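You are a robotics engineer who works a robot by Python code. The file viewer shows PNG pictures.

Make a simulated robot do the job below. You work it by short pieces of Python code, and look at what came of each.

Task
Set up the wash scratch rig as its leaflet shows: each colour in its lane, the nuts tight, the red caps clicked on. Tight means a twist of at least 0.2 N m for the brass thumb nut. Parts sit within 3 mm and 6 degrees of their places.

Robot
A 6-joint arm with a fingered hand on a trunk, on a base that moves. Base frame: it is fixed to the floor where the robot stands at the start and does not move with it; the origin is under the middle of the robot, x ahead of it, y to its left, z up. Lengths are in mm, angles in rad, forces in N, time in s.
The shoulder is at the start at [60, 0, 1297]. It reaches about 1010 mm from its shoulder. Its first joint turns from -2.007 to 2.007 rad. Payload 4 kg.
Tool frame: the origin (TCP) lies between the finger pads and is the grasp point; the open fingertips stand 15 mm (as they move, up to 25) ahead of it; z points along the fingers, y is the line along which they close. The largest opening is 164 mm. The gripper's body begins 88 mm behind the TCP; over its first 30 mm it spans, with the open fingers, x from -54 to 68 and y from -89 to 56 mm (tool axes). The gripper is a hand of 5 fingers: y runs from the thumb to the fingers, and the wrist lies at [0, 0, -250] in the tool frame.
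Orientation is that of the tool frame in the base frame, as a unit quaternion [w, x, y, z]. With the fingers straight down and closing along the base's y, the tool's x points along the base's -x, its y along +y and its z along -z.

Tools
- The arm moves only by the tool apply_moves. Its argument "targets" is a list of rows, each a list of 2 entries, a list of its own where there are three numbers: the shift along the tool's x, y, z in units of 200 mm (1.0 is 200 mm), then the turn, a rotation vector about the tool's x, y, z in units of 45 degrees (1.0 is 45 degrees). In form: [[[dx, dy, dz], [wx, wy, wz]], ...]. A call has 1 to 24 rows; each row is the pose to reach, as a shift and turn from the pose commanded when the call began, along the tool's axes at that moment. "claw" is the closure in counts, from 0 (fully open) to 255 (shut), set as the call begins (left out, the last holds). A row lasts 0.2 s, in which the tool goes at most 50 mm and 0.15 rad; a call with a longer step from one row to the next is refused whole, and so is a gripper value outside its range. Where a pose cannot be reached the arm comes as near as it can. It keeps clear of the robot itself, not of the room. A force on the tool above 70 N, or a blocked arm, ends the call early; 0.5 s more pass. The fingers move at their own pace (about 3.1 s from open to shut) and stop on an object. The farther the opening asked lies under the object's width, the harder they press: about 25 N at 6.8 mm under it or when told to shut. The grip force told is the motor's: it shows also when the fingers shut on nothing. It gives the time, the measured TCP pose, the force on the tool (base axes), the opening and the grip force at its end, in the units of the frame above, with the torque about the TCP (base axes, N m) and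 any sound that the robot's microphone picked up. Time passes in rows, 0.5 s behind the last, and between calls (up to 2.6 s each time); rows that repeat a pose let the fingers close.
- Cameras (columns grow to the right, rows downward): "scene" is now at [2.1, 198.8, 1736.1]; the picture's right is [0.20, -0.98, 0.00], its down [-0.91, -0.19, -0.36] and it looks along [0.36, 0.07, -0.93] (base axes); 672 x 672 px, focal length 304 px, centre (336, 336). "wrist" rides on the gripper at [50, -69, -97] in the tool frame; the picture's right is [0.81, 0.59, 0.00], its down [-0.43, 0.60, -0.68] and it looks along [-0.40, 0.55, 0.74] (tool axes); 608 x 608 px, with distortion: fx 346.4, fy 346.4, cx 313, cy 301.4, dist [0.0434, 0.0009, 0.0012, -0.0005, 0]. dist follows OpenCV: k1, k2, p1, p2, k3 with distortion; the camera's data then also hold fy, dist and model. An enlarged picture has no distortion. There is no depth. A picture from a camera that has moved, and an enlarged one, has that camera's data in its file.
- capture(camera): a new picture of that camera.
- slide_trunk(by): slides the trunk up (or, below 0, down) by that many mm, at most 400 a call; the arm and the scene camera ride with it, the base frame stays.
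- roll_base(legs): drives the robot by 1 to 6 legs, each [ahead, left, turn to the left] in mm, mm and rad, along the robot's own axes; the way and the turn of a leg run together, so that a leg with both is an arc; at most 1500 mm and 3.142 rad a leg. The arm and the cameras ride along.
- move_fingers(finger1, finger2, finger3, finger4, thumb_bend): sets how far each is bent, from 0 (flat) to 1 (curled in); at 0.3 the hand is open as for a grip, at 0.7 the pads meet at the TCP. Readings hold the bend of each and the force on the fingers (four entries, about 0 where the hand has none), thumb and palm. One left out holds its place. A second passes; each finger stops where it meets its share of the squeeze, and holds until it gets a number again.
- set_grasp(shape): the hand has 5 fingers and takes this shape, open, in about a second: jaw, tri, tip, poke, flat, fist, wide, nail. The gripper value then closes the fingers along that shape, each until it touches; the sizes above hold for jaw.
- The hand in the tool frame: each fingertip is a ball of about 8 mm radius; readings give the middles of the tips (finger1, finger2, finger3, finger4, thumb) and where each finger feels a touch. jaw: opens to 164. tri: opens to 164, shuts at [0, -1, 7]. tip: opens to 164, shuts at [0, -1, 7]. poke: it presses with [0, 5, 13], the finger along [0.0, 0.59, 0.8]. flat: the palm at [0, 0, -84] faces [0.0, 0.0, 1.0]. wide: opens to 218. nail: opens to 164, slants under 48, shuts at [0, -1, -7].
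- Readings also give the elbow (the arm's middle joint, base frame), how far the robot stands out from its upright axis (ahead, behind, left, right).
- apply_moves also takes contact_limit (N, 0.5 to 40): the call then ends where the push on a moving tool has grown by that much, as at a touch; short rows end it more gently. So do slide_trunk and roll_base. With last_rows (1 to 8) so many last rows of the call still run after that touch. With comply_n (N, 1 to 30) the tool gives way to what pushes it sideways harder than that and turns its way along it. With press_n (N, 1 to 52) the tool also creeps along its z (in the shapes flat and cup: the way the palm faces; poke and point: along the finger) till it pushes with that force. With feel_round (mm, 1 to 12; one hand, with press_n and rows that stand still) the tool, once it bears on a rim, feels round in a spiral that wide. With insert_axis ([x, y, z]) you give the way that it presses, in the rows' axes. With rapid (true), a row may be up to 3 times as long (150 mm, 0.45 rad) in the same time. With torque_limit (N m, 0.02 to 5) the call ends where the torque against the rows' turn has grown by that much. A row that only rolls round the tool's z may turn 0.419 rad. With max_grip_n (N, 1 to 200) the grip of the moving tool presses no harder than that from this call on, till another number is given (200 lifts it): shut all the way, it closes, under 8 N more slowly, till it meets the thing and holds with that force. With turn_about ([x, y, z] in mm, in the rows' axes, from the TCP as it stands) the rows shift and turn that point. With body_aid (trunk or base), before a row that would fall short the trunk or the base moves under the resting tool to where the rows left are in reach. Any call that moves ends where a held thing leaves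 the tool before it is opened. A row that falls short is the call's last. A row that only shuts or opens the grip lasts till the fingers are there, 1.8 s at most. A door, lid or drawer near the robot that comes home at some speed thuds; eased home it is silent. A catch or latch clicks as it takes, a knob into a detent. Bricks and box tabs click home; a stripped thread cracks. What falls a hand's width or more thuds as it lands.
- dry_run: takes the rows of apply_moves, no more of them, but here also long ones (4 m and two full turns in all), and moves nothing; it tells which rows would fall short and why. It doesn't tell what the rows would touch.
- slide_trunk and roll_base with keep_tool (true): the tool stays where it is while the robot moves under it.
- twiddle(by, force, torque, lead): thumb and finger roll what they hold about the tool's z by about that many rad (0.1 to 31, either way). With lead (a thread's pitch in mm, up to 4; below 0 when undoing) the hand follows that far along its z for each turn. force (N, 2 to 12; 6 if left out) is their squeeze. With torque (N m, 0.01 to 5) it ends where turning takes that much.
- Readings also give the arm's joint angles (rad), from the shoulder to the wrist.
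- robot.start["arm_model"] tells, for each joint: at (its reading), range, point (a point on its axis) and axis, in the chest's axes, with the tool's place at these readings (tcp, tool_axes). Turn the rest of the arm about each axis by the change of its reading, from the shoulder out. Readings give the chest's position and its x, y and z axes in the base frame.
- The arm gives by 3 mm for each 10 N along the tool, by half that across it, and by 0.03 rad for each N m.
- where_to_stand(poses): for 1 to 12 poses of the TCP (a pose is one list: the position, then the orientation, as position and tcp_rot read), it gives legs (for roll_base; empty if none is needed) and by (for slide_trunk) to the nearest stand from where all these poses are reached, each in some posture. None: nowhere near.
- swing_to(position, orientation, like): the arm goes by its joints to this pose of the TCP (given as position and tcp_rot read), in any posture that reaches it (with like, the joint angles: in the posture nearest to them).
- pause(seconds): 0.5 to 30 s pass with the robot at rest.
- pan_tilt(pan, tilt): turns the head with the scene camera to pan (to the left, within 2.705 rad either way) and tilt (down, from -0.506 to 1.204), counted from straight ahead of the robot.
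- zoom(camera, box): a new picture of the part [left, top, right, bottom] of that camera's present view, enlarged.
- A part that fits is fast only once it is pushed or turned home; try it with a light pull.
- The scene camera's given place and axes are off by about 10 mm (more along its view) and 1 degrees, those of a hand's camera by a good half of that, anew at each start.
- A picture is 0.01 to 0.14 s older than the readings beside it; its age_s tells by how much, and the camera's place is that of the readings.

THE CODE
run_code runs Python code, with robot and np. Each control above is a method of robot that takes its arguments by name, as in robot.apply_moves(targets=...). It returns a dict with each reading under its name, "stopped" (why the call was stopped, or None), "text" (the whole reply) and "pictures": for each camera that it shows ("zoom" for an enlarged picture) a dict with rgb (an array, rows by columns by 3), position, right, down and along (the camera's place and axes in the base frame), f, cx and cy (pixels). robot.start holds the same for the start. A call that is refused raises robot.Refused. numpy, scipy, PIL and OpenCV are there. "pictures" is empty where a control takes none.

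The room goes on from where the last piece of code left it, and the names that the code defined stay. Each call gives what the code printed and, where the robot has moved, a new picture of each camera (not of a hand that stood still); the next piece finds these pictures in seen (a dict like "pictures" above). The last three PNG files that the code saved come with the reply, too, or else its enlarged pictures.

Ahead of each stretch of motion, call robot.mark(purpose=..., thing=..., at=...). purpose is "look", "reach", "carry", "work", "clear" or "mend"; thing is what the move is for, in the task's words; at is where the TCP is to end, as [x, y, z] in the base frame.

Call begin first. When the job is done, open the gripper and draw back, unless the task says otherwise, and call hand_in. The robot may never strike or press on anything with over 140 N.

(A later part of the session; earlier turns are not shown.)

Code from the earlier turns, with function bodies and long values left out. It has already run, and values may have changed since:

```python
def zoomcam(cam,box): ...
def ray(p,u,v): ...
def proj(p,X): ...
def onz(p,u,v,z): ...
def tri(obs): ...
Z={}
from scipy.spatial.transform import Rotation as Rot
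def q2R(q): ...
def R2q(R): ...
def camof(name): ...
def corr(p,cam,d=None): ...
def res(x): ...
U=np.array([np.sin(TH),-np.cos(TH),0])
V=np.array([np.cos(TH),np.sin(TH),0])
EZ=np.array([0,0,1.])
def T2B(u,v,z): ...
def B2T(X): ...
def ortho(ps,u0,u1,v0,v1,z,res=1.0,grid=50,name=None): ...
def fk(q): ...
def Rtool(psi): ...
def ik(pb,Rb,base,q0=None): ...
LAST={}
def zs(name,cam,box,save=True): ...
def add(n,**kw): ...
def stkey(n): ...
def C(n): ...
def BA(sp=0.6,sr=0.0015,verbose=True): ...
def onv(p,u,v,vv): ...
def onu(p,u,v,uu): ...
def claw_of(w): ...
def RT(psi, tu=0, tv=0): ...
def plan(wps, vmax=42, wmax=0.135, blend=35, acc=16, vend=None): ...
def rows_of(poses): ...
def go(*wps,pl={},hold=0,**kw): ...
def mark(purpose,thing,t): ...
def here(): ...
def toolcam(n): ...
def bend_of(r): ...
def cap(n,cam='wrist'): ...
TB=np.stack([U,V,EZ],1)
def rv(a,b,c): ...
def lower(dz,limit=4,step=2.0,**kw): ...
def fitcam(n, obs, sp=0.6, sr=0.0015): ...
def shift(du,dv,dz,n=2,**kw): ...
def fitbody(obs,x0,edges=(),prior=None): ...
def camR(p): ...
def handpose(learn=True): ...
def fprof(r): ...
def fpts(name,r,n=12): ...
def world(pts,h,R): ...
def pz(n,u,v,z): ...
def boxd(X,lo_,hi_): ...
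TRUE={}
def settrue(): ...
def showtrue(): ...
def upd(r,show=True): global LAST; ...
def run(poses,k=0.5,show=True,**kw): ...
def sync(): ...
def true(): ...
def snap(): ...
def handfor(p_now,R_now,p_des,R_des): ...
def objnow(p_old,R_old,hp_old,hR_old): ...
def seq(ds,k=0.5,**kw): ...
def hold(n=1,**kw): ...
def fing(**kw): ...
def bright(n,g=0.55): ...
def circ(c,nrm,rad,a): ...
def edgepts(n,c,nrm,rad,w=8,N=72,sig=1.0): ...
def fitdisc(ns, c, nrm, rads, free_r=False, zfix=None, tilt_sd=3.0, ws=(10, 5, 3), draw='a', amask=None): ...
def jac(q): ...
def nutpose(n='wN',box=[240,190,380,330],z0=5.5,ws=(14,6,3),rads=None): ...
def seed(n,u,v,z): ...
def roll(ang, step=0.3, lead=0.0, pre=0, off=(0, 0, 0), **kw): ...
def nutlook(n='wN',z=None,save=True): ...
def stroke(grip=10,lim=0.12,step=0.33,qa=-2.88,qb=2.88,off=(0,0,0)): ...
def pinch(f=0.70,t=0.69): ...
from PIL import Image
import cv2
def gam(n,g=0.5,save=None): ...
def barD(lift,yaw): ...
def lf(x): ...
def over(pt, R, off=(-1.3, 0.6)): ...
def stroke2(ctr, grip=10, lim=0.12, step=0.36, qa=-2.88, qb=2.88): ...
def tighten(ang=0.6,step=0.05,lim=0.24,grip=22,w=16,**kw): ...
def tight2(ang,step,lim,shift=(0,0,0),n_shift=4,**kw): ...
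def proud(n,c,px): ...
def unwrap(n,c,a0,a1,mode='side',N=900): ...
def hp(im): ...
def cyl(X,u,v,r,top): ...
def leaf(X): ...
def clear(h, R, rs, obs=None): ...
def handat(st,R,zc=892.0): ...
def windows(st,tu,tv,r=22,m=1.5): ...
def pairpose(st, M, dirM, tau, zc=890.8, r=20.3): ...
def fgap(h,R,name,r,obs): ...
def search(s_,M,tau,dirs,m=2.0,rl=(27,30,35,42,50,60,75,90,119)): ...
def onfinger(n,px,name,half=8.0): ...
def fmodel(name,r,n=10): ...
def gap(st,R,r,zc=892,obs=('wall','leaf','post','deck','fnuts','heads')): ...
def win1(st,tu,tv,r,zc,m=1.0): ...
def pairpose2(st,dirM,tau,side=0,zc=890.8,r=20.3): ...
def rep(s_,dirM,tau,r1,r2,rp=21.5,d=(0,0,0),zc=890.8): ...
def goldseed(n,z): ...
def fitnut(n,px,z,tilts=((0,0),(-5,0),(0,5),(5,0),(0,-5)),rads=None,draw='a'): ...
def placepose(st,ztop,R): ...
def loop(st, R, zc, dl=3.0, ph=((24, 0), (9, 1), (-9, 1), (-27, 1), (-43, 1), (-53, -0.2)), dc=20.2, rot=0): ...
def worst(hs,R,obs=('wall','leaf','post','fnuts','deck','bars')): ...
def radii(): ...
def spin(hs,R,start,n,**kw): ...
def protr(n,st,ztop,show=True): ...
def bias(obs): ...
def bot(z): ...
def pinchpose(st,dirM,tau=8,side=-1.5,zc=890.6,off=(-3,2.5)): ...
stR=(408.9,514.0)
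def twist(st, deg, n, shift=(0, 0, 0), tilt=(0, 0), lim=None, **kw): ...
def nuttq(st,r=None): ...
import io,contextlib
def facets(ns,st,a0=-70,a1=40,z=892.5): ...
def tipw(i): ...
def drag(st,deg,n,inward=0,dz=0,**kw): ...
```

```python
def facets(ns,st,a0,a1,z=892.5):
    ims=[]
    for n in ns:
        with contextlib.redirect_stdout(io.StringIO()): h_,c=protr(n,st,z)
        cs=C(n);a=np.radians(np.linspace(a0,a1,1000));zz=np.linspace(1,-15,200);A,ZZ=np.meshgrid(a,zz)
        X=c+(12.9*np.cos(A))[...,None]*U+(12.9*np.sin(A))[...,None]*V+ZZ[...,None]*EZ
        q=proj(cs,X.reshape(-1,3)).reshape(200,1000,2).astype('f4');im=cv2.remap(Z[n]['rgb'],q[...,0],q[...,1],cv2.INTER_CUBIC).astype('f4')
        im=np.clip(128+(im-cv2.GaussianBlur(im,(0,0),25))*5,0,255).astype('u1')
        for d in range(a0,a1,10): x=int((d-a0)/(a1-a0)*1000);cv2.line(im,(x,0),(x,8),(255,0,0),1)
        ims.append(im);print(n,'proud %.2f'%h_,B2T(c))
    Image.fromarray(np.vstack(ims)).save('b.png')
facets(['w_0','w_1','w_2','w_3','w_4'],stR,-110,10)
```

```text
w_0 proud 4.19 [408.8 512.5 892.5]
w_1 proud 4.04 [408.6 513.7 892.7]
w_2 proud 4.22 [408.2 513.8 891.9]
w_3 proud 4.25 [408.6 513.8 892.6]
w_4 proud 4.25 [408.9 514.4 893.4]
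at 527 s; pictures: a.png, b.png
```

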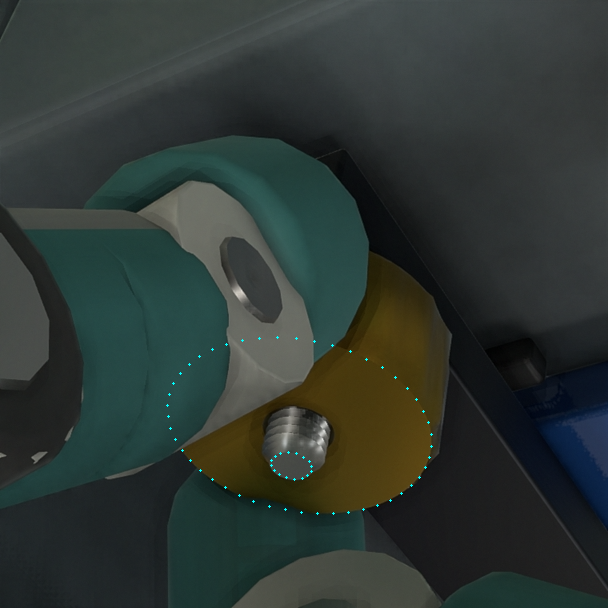

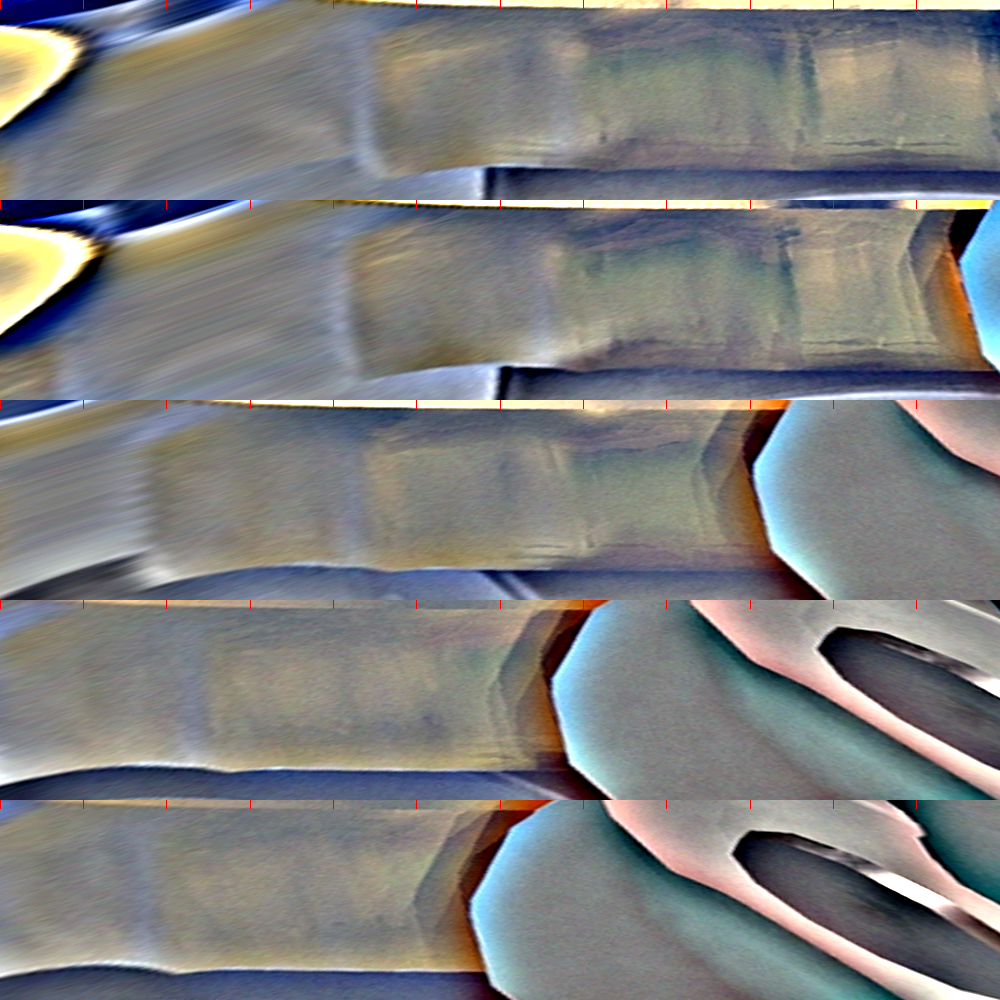

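```python
print(tipw(2),tipw(4))
fing(thumb_bend=0.625,finger3=0.595);sync()
r=upd(robot.pause(seconds=0.5));sync();print(r['fingertips'])
stR=(408.7,513.8)
h,R=pinchpose(stR,110,side=-2.5,zc=890.0,off=(-2,0.5));r=go((*h,R),pl=dict(vmax=8,acc=8),max_grip_n=30)
zs('w_0','wrist',[235,205,375,345],False)
r=fing(thumb_bend=0.735,finger3=0.645);print(r.get('touch'),tipw(2),tipw(4))
zs('w_1','wrist',[235,205,375,345])
```

```text
[395.6 526.4 891.1] [425.8 507.5 893.5]
t=528.5 [408.5 501.1 896. ] psi -174.51 tilt [-1.96, 9.94] F [ 1.   3.2 -0.6] Tq [0.04, -0.06, -0.18] w 98.9 g 1.6 ff [0.0, 0.0, 3.6, 0.1, 0.1, 0.0]
   | mean force: [8.77, -0.64, 0.75]
   | touch: [-, -, [-23.7, 45.4, 19.9], -, -]
   tips [[112.6, -36.3, -10.6], [69.1, 95.0, -10.2], [-26.0, 40.8, 12.4], [20.2, 6.9, -46.9], [-1.0, -23.2, 6.4]] [0.0, 0.0, 0.49, 1.0, 0.62]
t=529.0 [408.6 501.1 895.8] psi -174.52 tilt [-1.95, 9.91] F [ 0.3  3.9 -0.4] Tq [0.01, -0.05, -0.21] w 99.2 g 2.2 ff [0.0, 0.0, 3.7, 0.0, 0.0, 0.0]
   | mean force: [3.17, 2.37, -0.56]
   | touch: [-, -, [-22.4, 44.9, 20.0], -, -]
[[112.6, -36.3, -10.6], [69.1, 95.0, -10.2], [-26.2, 40.8, 11.4], [20.2, 6.9, -46.9], [-1.0, -23.2, 6.4]]
t=530.4 [411.7 511.3 897.2] psi -141.56 tilt [-5.07, 6.31] F [ 0.1 -0.5  0. ] Tq [-0.05, 0.01, 0.0] w 99.0 g 0.0 ff [0.0, 0.0, 0.1, 0.0, 0.0, 0.1]
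   err [ 0.8 -0.4  0.6] [-0.31, -0.05, 0.45]
t=531.6 [418.1 515.7 897.8] psi -141.86 tilt [-4.64, 6.96] F [15.2  8.9 -1.4] Tq [0.04, -0.07, -0.04] w 101.7 g 12.5 ff [0.0, 0.0, 4.1, 0.0, 21.6, 0.0]
   | mean force: [6.53, -1.01, 0.8]
   | touch: [-, -, [-11.9, 18.3, 8.0], -, [-0.7, -5.1, 7.5]]
   tips [[112.6, -36.3, -10.6], [69.1, 95.0, -10.2], [-15.7, 21.4, 9.2], [20.2, 6.9, -46.9], [-0.4, -9.0, 7.5]] [0.0, 0.0, 0.6, 1.0, 0.7]
[None, None, [-11.9, 18.3, 8.0], None, [-0.7, -5.1, 7.5]] [390.9 515.8 890.8] [424.3 522.4 890.6]
at 532 s; pictures: scene, wrist, w_1.png
```

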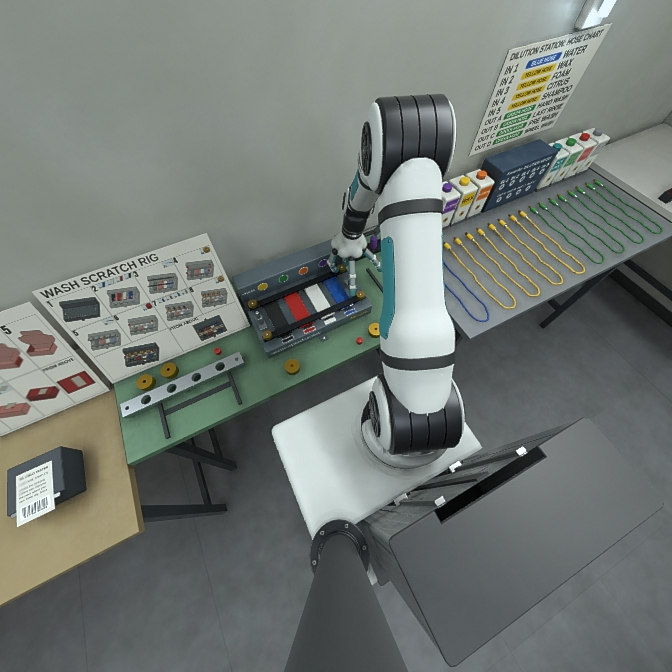

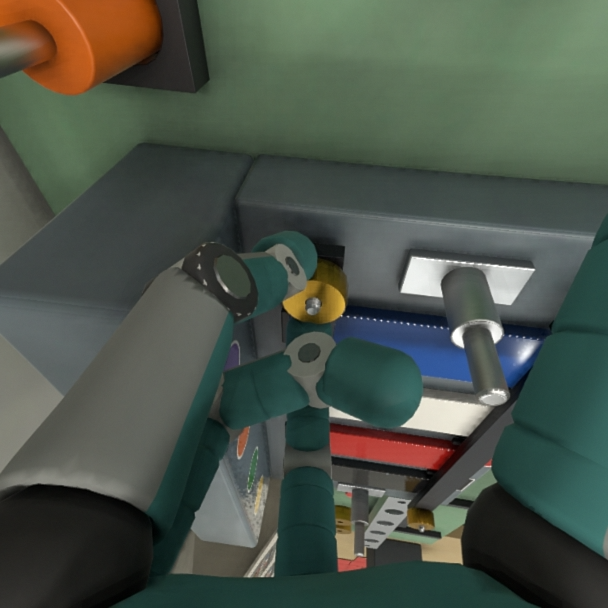

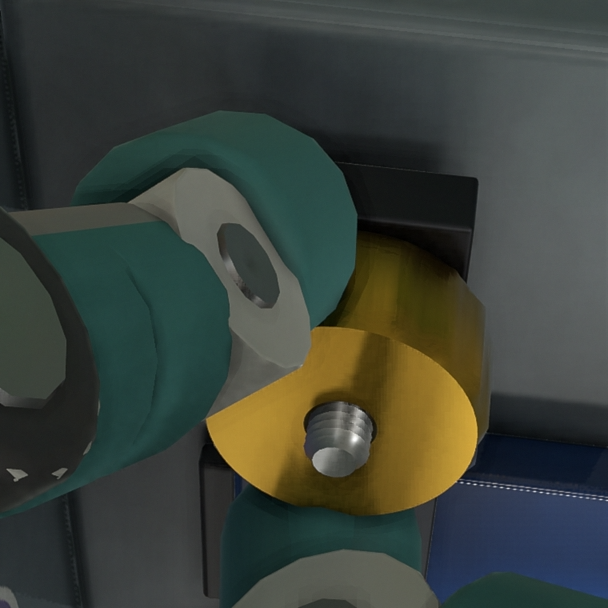

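```python
r=twist(stR,17,4,shift=(-1.5,-3,0));T1=nuttq(stR);zs('w_2','wrist',[235,205,375,345],False)
if T1<0.27: r=twist(stR,16,4,shift=(-0.5,-1,0));nuttq(stR)
zs('w_3','wrist',[235,205,375,345],False);print(tipw(2),tipw(4))
facets(['w_0','w_1','w_2','w_3'],stR,-110,10)
```

```text
t=532.9 [416.5 512.3 897.9] psi -158.86 tilt [-2.31, 8.23] F [17.9 16.  -1.1] Tq [0.1, -0.14, 0.07] w 101.4 g 16.4 ff [0.0, 0.1, 5.8, 0.0, 27.6, 0.1]
   | touch: [-, -, [-10.4, 17.7, 8.6], -, [0.3, -5.4, 6.7]]
   err [-0.2  2.5  0.1] [0.21, -0.1, -0.0]
   twist on the nut 0.222 [[69.1, 95.0, -10.2], [-14.0, 23.6, 9.2]] [-0.5, -11.1, 6.9]
t=534.9 [405.4 502.  896.5] psi -174.48 tilt [-0.73, 7.84] F [-1.9 -0.   0.3] Tq [0.02, 0.02, 0.02] w 108.8 g 0.5 ff [0.1, 0.0, 1.9, 0.0, 0.0, 0.0]
   | touch: [-, -, [-9.7, 7.6, 5.9], -, -]
   | stopped in row 4: the held thing left the tool; the commanded pose is now the measured one
   twist on the nut -0.002 [[69.1, 95.0, -10.2], [-9.1, 14.4, 6.3]] [0.6, 16.0, -11.7]
[390.1 510.4 891.5] [389.7 498.2 908. ]
w_0 proud 4.34 [409.2 514.6 893.2]
w_1 proud 2.57 [408.9 514.2 892.6]
w_2 proud 4.19 [408.2 514.3 892. ]
w_3 proud 3.29 [408.8 515.  891. ]
at 535 s; pictures: scene, wrist, a.png, b.png
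```

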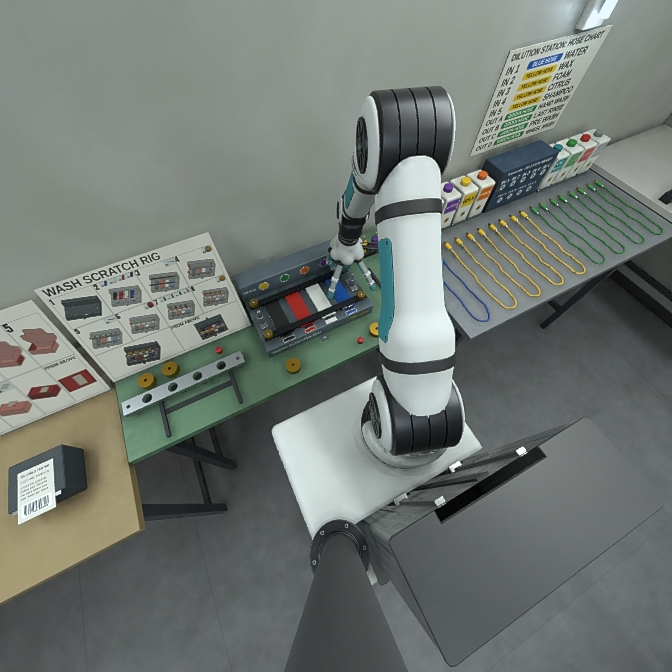

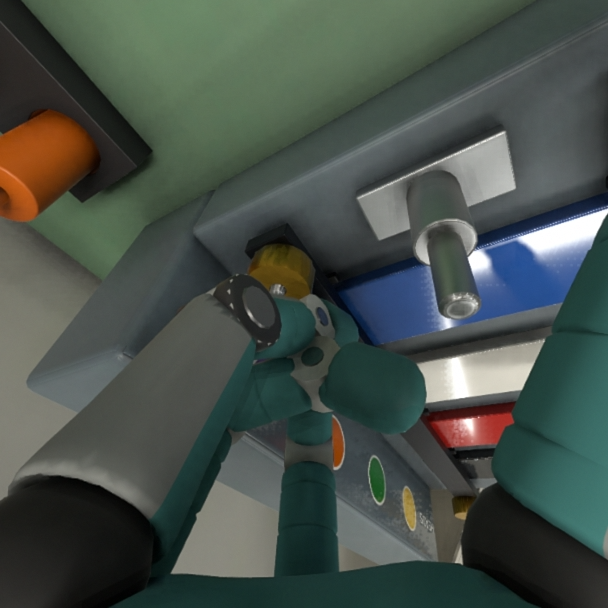

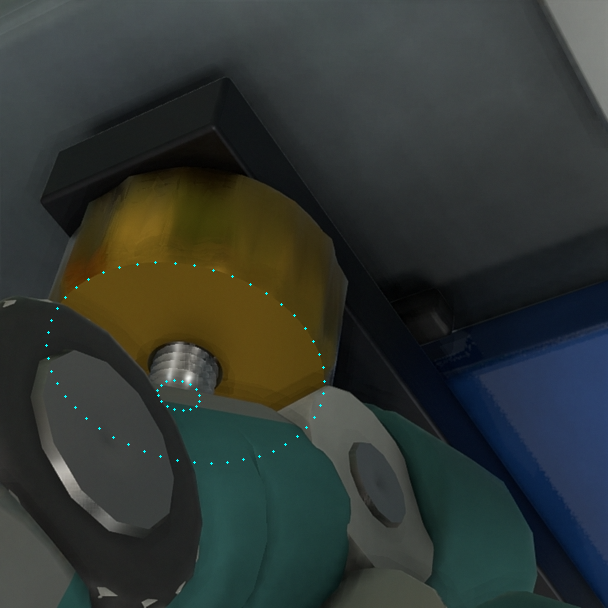

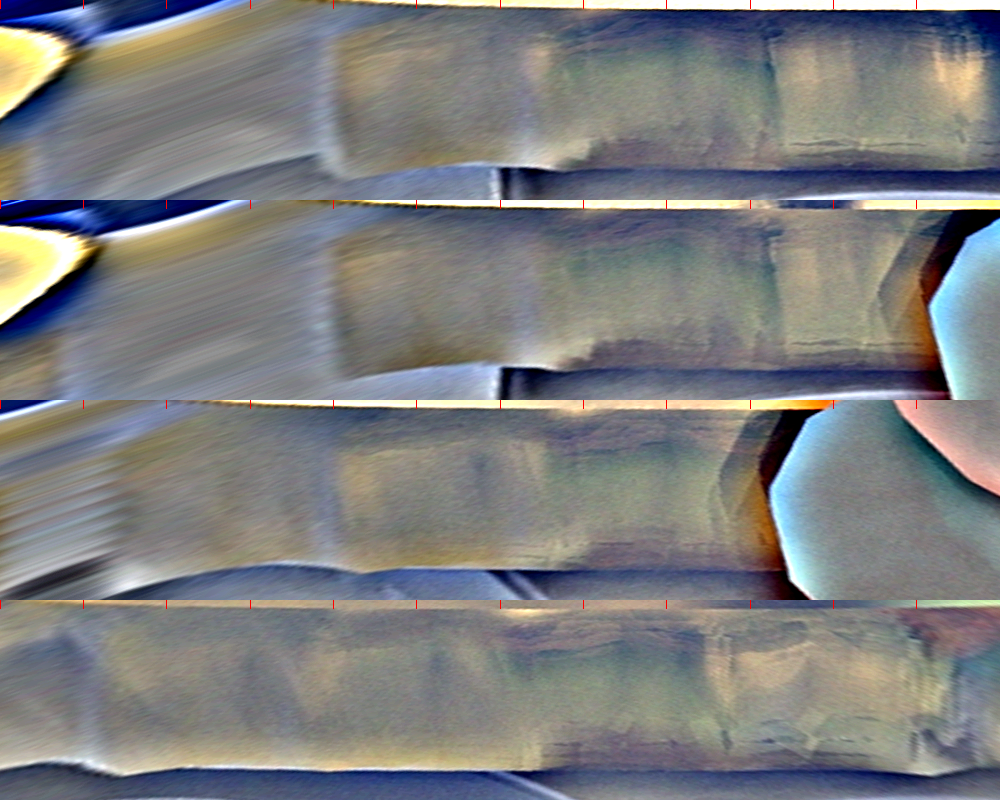

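```python
sync()
r=seq([(0,0,4),(1,1,10),(3,3,15)],k=0)
fing(thumb_bend=0.625,finger3=0.605)
h,R=pinchpose(stR,110,side=-2.5,zc=889.3,off=(-2,0.5))
r=go((*(h+[0,0,13]),R),pl=dict(vmax=8,acc=8),max_grip_n=40);print(r['fingertips'])
if r['fingertips'][4][1]<-21:
    r=go((*h,R),pl=dict(vmax=5,acc=5),contact_limit=4)
zs('w_0','wrist',[235,205,375,345],False);h_,c=protr('w_0',stR,892.5);print(TRUE['R'].T@(c-TRUE['p']),tipw(2),tipw(4))
```

```text
t=535.8 [409.6 502.9 910.8] psi -174.59 tilt [-0.73, 7.83] F [-0.1  0.4  0.1] Tq [0.03, -0.0, 0.01] w 108.6 g 0.0 ff [0.0, 0.0, 0.0, 0.0, 0.0, 0.0]
   err [ 1.2 -2.  -0.7] [-0.01, 0.01, -0.11]
t=537.1 [409.  503.  910.7] psi -174.57 tilt [-0.73, 7.82] F [-0.6  0.   0.2] Tq [0.0, 0.0, -0.01] w 98.8 g 0.1 ff [0.0, 0.1, 0.0, 0.0, 0.1, 0.1]
   | mean force: [0.0, -0.39, 0.05]
   tips [[112.6, -36.3, -10.6], [69.1, 95.0, -10.2], [-16.6, 23.3, 5.8], [19.9, 7.3, -46.7], [0.0, -23.5, 6.0]] [0.0, 0.0, 0.6, 1.0, 0.62]
t=538.3 [412.6 511.5 910.4] psi -142.27 tilt [-4.94, 6.35] F [-0.3  0.4  0.9] Tq [0.03, -0.01, 0.03] w 98.8 g 0.0 ff [0.1, 0.0, 0.1, 0.0, 0.0, 0.0]
   err [ 1.6 -0.2  1.5] [-0.33, -0.1, -0.26]
[[112.6, -36.3, -10.6], [69.1, 95.0, -10.2], [-16.6, 23.3, 5.8], [19.9, 7.3, -46.7], [0.0, -23.5, 6.0]]
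t=539.4 [410.8 510.7 896.6] psi -141.78 tilt [-5.22, 6.85] F [ 0.1 -0.8 -0.9] Tq [0.01, -0.03, 0.04] w 98.8 g 0.0 ff [0.0, 0.1, 0.1, 0.0, 0.0, 0.1]
   err [-0.1 -1.1  0.6] [0.22, 0.12, 0.23]
  nut [408.7 513.2 892.9] inl 0.99 stud proud by 4.34
[-2.7  0.1  4.1] [381.8 509.9 893.3] [428.7 525.9 890.7]
at 539 s; pictures: scene, wrist, a.png
```

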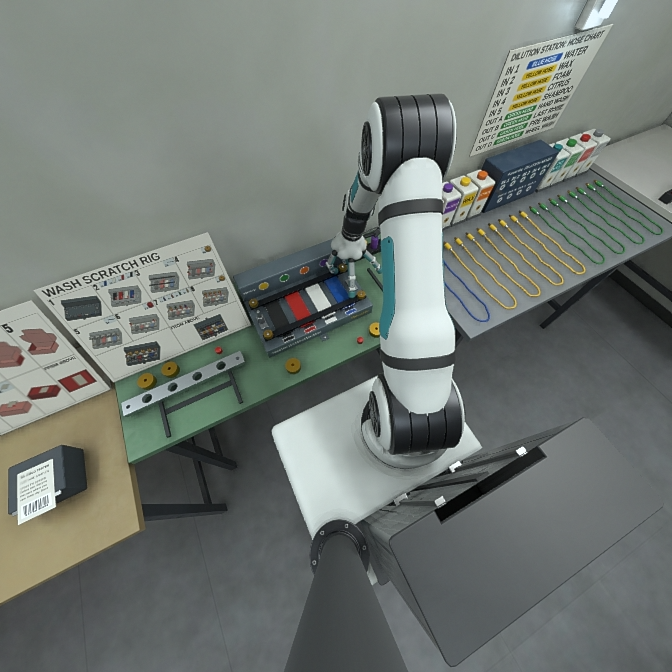

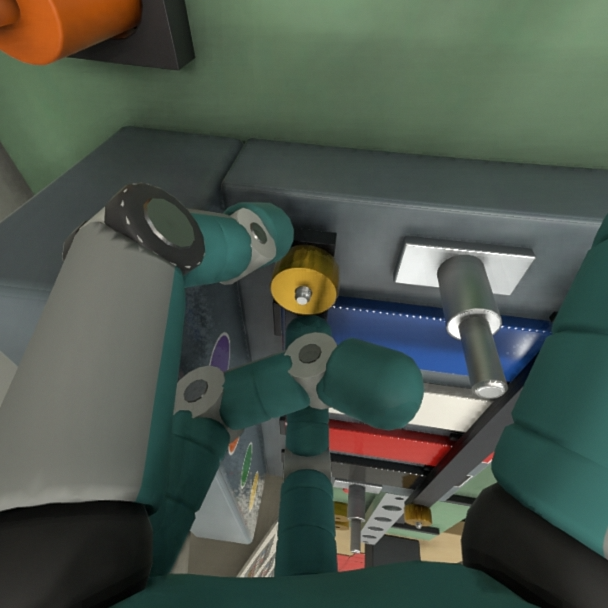

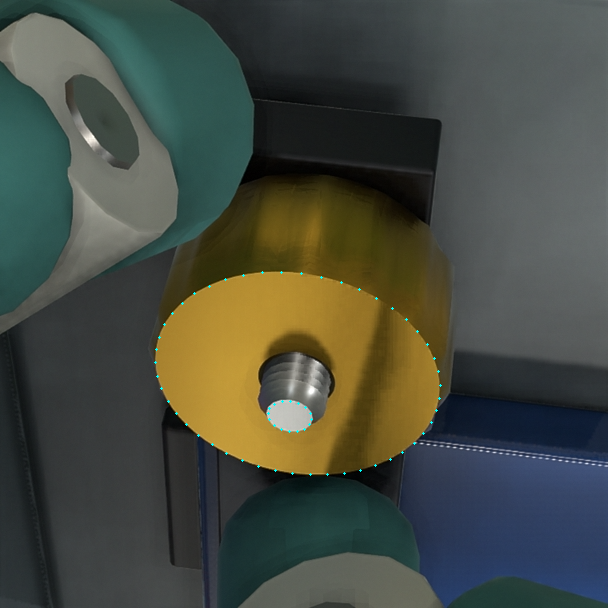

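```python
r=seq([(0,0.6,-1.0)],k=0)
r=fing(thumb_bend=0.735,finger3=0.675);print(r.get('touch'),tipw(2),tipw(4))
zs('w_1','wrist',[235,205,375,345],False)
r=twist(stR,17,4,shift=(-0.5,-1.5,0));T1=nuttq(stR);zs('w_2','wrist',[235,205,375,345],False);print(tipw(2),tipw(4))
facets(['w_0','w_1','w_2'],stR,-110,10)
```

```text
t=539.8 [409.8 512.3 895.2] psi -141.81 tilt [-5.16, 6.85] F [-0.6 -0.1 -0.6] Tq [0.01, -0.03, 0.02] w 98.8 g 0.1 ff [0.0, 0.0, 0.0, 0.0, 0.0, 0.1]
   err [-1.   0.5 -0.1] [0.11, 0.01, 0.09]
t=541.1 [413.5 517.2 899. ] psi -141.82 tilt [-5.26, 7.38] F [8.9 7.2 6.7] Tq [-0.08, 0.24, 0.09] w 101.4 g 19.2 ff [0.0, 0.0, 17.3, 0.0, 20.8, 0.0]
   | mean force: [4.53, -0.05, 3.51]
   | touch: [-, -, [-8.0, 20.1, 16.8], -, [-0.2, -7.7, 9.2]]
   tips [[112.6, -36.3, -10.6], [69.1, 95.0, -10.2], [-10.5, 20.8, 10.7], [19.9, 7.3, -46.7], [0.1, -11.9, 9.1]] [0.0, 0.0, 0.61, 1.0, 0.7]
[None, None, [-8.0, 20.1, 16.8], None, [-0.2, -7.7, 9.2]] [389.8 513.8 889.9] [422.1 525.6 890.1]
t=542.2 [417.2 512.5 900.5] psi -158.46 tilt [-2.69, 8.57] F [13.5  6.9  6.6] Tq [0.05, 0.21, 0.09] w 101.2 g 21.0 ff [0.0, 0.0, 17.5, 0.0, 24.5, 0.0]
   | touch: [-, -, [-7.8, 22.7, 15.0], -, [-0.5, -5.3, 6.4]]
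   err [ 3.4 -1.6  1.5] [-0.02, -0.24, 0.37]
   twist on the nut 0.167 [[69.1, 95.0, -10.2], [-11.6, 23.0, 11.6]] [0.4, -10.7, 6.8]
[391.  516.4 890.6] [427.  517.  893.9]
w_0 proud 4.34 [408.7 513.2 892.9]
w_1 proud 1.58 [407.9 515.2 892.3]
w_2 proud 4.25 [408.8 514.5 892.9]
at 542 s; pictures: scene, wrist, a.png, b.png
```

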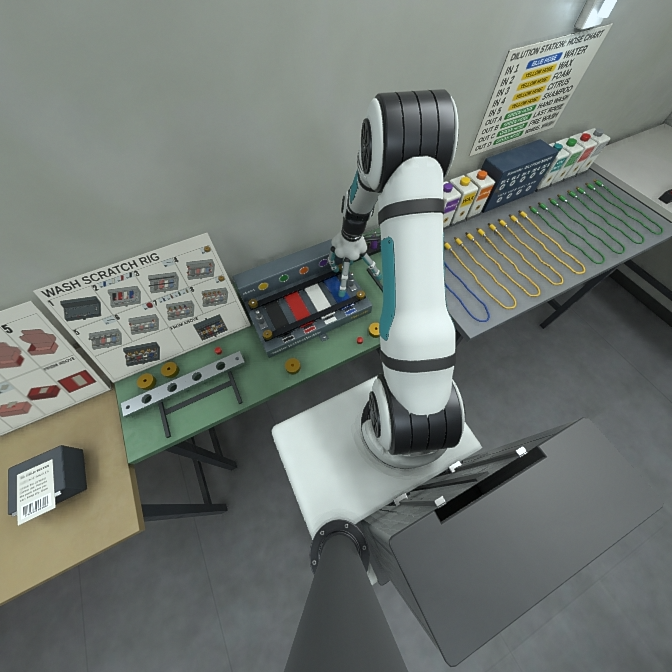

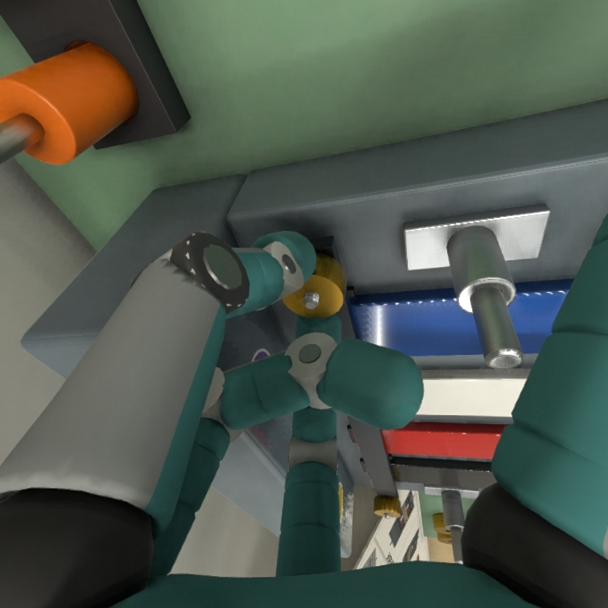

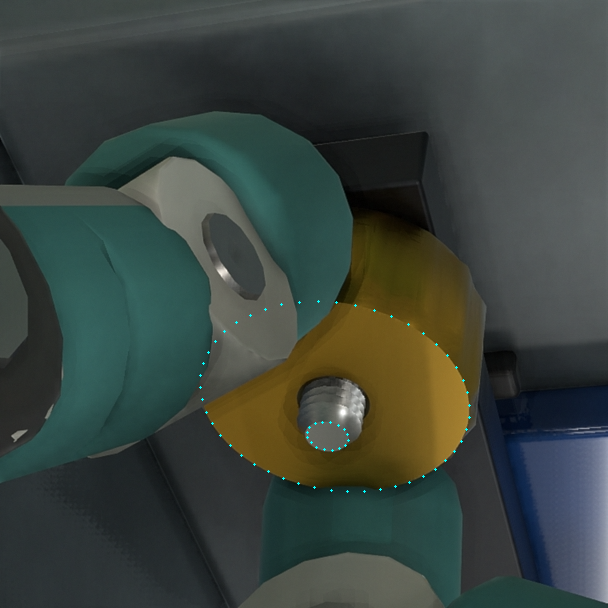

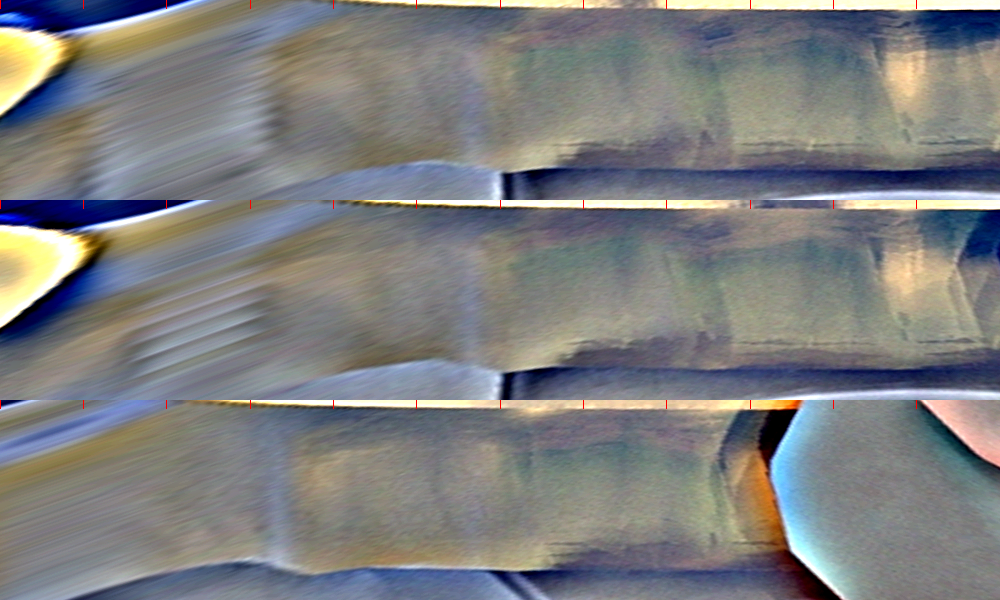

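```python
def regrip(st,dirM,zc=889.8,side=-2.5,tau=8,off=(-2,0.5),f3=0.64,th=0.735,grip=40):
    fing(thumb_bend=0.628,finger3=0.605);sync()
    h,R=pinchpose(st,dirM,tau=tau,side=side,zc=zc,off=off);r=go((*h,R),pl=dict(vmax=8,acc=8),max_grip_n=grip)
    e=h-true()
    if abs(e[2])>0.9: r=go((*h,R),pl=dict(vmax=4,acc=4))
    zs('w_0','wrist',[235,205,375,345],False)
    r=fing(thumb_bend=th,finger3=f3);print(r.get('touch'),tipw(2),tipw(4));return r
regrip(stR,110)
r=twist(stR,14,4,shift=(-1.5,-2.5,-0.7));T1=nuttq(stR);zs('w_1','wrist',[235,205,375,345],False);print(tipw(2),tipw(4))
facets(['w_0','w_1'],stR,-110,10)
```

```text
t=543.5 [410.  508.6 894.7] psi -158.99 tilt [-2.77, 8.19] F [0.4 0.3 0.1] Tq [-0.01, 0.02, 0.01] w 99.1 g 0.1 ff [0.1, 0.0, 0.0, 0.1, 0.1, 0.1]
   | mean force: [4.14, -0.53, 2.42]
   tips [[112.6, -36.3, -10.6], [69.1, 95.0, -10.2], [-13.2, 30.2, 6.2], [19.9, 7.3, -46.7], [-0.4, -25.3, 6.6]] [0.0, 0.0, 0.59, 1.0, 0.61]
t=544.5 [411.8 513.1 896.7] psi -141.69 tilt [-4.97, 6.29] F [-0.4  0.4  0.2] Tq [-0.0, 0.02, 0.0] w 99.2 g 0.0 ff [0.0, 0.1, 0.0, 0.0, 0.1, 0.0]
   err [0.9 1.4 0.3] [-0.34, -0.14, 0.32]
t=545.7 [415.5 514.9 898.3] psi -141.89 tilt [-4.59, 6.9] F [7.9 9.7 0.7] Tq [0.04, -0.04, 0.05] w 101.3 g 16.4 ff [0.0, 0.0, 10.2, 0.0, 22.9, 0.0]
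   | mean force: [4.59, 0.67, 1.12]
   | touch: [-, -, [-10.0, 15.9, 8.2], -, [0.4, -7.4, 9.9]]
   tips [[112.6, -36.3, -10.6], [69.1, 95.0, -10.2], [-13.3, 20.4, 7.8], [19.9, 7.3, -46.7], [0.0, -11.6, 9.3]] [0.0, 0.0, 0.61, 1.0, 0.7]
[None, None, [-10.0, 15.9, 8.2], None, [0.4, -7.4, 9.9]] [390.7 513.6 892.3] [423.9 523.2 889.3]
t=547.0 [415.8 511.8 898.1] psi -155.79 tilt [-2.7, 7.83] F [12.7 11.8  0.4] Tq [0.09, -0.11, 0.02] w 101.2 g 17.0 ff [0.0, 0.0, 9.3, 0.0, 24.3, 0.0]
   | touch: [-, -, [-13.7, 14.2, 7.7], -, [-0.7, -6.8, 8.3]]
   err [1.7 1.1 0.4] [0.03, -0.11, 0.11]
   twist on the nut 0.130 [[69.1, 95.0, -10.2], [-15.7, 19.4, 7.4]] [0.1, -11.8, 7.9]
[391.4 519.  892.8] [426.2 517.6 890.4]
w_0 proud 4.25 [408.8 515.5 892.1]
w_1 proud 4.25 [408.5 513.6 892.6]
at 547 s; pictures: scene, wrist, a.png, b.png
```

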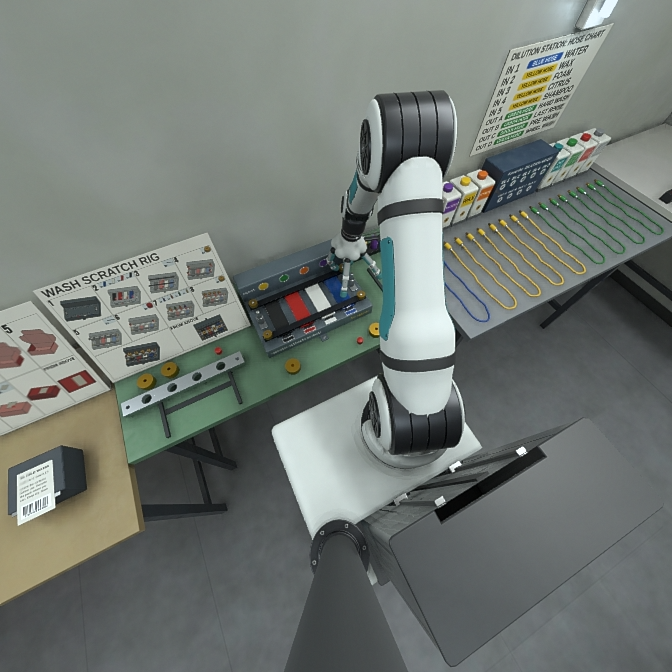

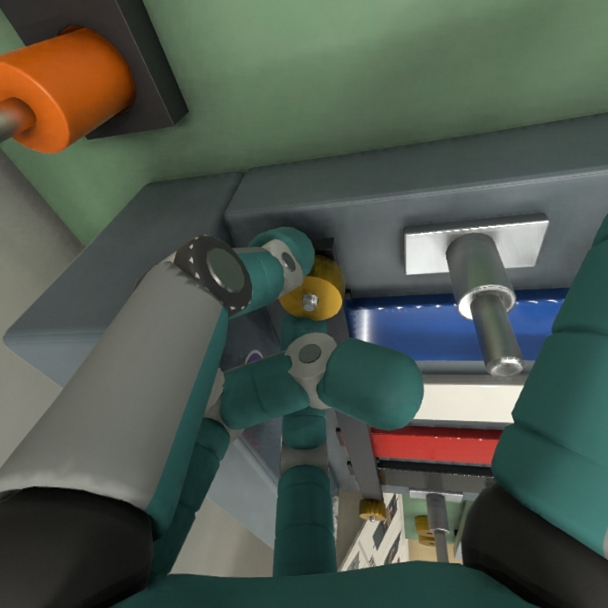

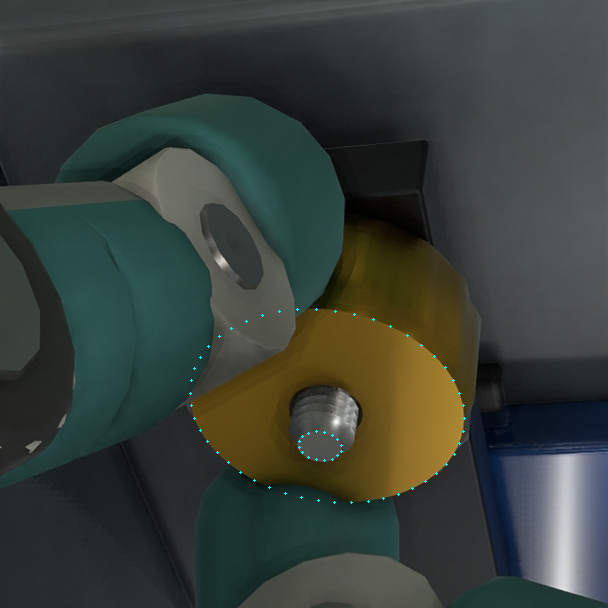

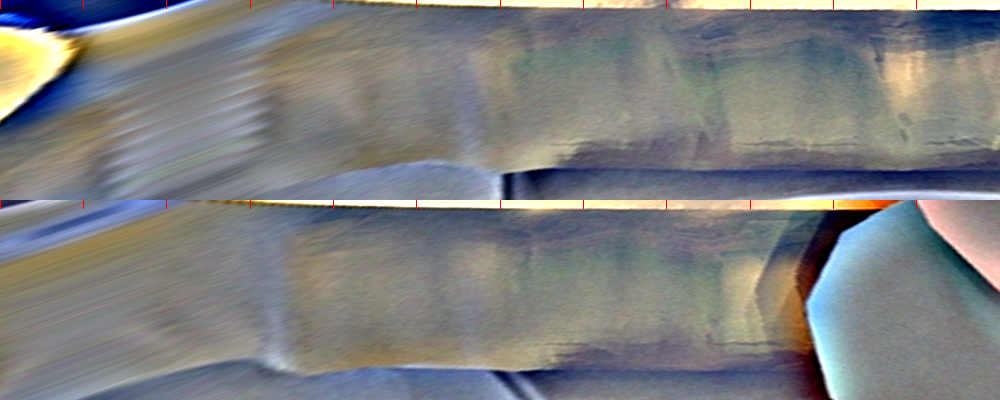

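```python
r=twist(stR,10,3,shift=(-2.5,-1.5,-0.7));T1=nuttq(stR);zs('w_2','wrist',[235,205,375,345],False);print(tipw(2),tipw(4))
if T1<0.28 and not r['stopped']:
    r=twist(stR,8,3,shift=(-1.0,-0.5,-0.5));T1=nuttq(stR);print(tipw(2),tipw(4))
zs('w_3','wrist',[235,205,375,345],False)
facets(['w_1','w_2','w_3'],stR,-110,10)
```

```text
t=548.0 [414.8 512.6 897.6] psi -166.14 tilt [-1.24, 8.58] F [16.  15.1  0.1] Tq [0.07, -0.09, -0.02] w 101.0 g 17.4 ff [0.0, 0.1, 8.3, 0.1, 25.6, 0.0]
   | touch: [-, -, [-9.6, 15.5, 6.5], -, [-0.5, -8.0, 7.8]]
   err [1.9 3.5 0.2] [0.38, -0.01, -0.35]
   twist on the nut 0.091 [[69.1, 95.0, -10.2], [-12.5, 20.2, 6.8]] [0.1, -13.1, 8.2]
[392.  520.7 892.4] [427.3 516.8 889.7]
t=548.8 [413.3 511.7 897. ] psi -173.72 tilt [-0.19, 8.78] F [19.2 17.9  0.7] Tq [0.09, -0.08, 0.08] w 101.0 g 17.2 ff [0.0, 0.1, 7.5, 0.0, 27.3, 0.1]
   | touch: [-, -, [-8.6, 15.7, 7.1], -, [0.0, -8.3, 7.0]]
   err [-0.2  0.5 -0.1] [0.11, 0.09, 0.43]
   twist on the nut 0.202 [[69.1, 95.0, -10.2], [-10.5, 20.5, 6.8]] [0.1, -13.1, 8.2]
[391.7 520.8 891.6] [426.3 514.3 889.1]
w_1 proud 4.25 [408.5 513.6 892.6]
w_2 proud 4.25 [409.2 514.8 892.7]
w_3 proud 4.25 [408.4 514.  892.3]
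at 549 s; pictures: scene, wrist, a.png, b.png
```

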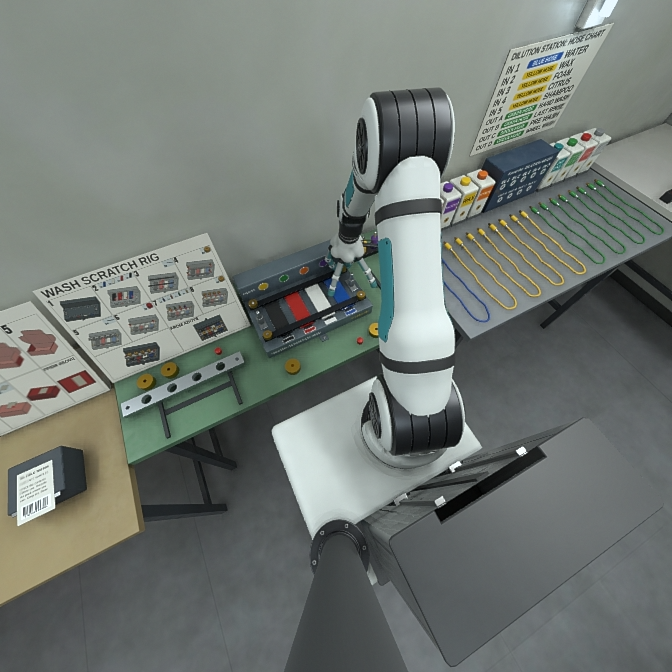

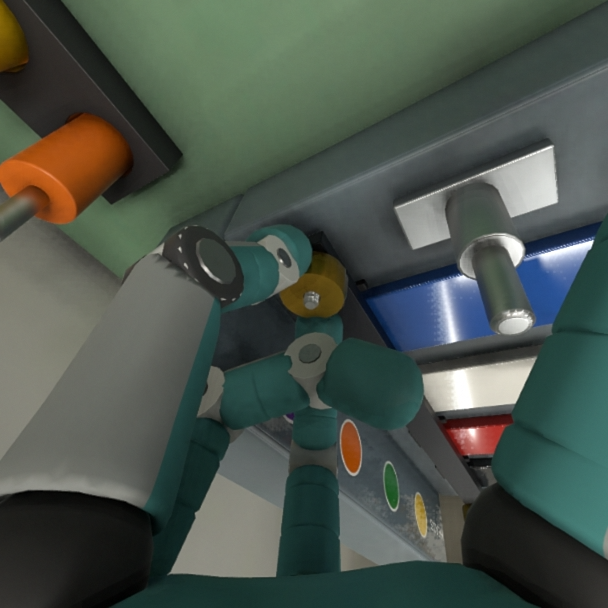

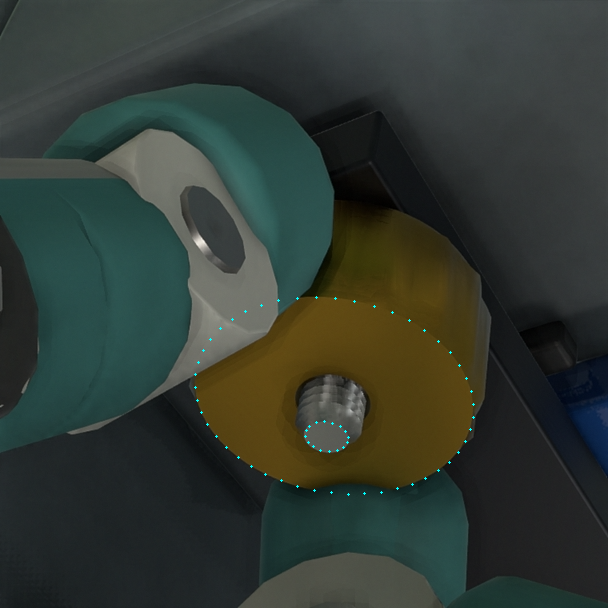

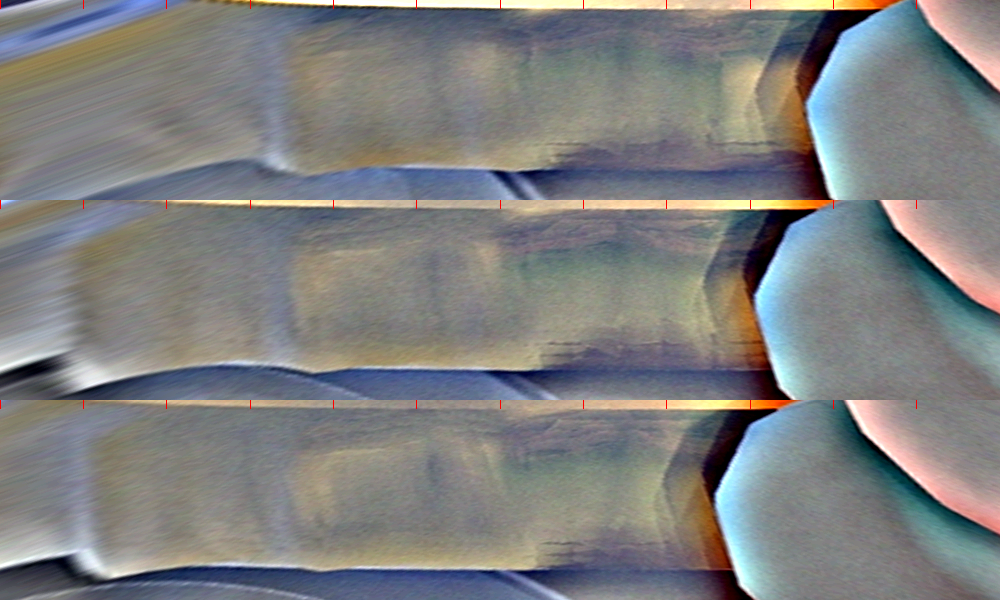

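```python
r=drag(stR,13,3,inward=2.0,dz=-0.5);T1=nuttq(stR);print(tipw(2),tipw(4));zs('w_4','wrist',[235,205,375,345],False)
facets(['w_2','w_3','w_4'],stR,-110,10)
```

```text
thumb at 2 deg, r 17.6, z 889.1
t=550.2 [401.9 500.1 896.6] psi -173.74 tilt [-0.5, 7.78] F [-0.3 -0.5  1.6] Tq [0.02, 0.03, 0.01] w 106.9 g 1.1 ff [0.0, 0.0, 1.6, 0.1, 0.0, 0.1]
   | touch: [-, -, [-8.9, 18.0, 15.9], -, -]
   | stopped in row 3: the held thing left the tool; the commanded pose is now the measured one
   twist on the nut 0.009 [[69.1, 95.0, -10.2], [-12.7, 16.1, 6.4]] [0.5, 11.9, -8.9]
[384.5 511.7 891.8] [390.2 497.1 905.2]
w_2 proud 4.25 [409.2 514.8 892.7]
w_3 proud 4.25 [408.4 514.  892.3]
w_4 proud 0.74 [409.5 513.8 894.2]
at 550 s; pictures: scene, wrist, a.png, b.png
```

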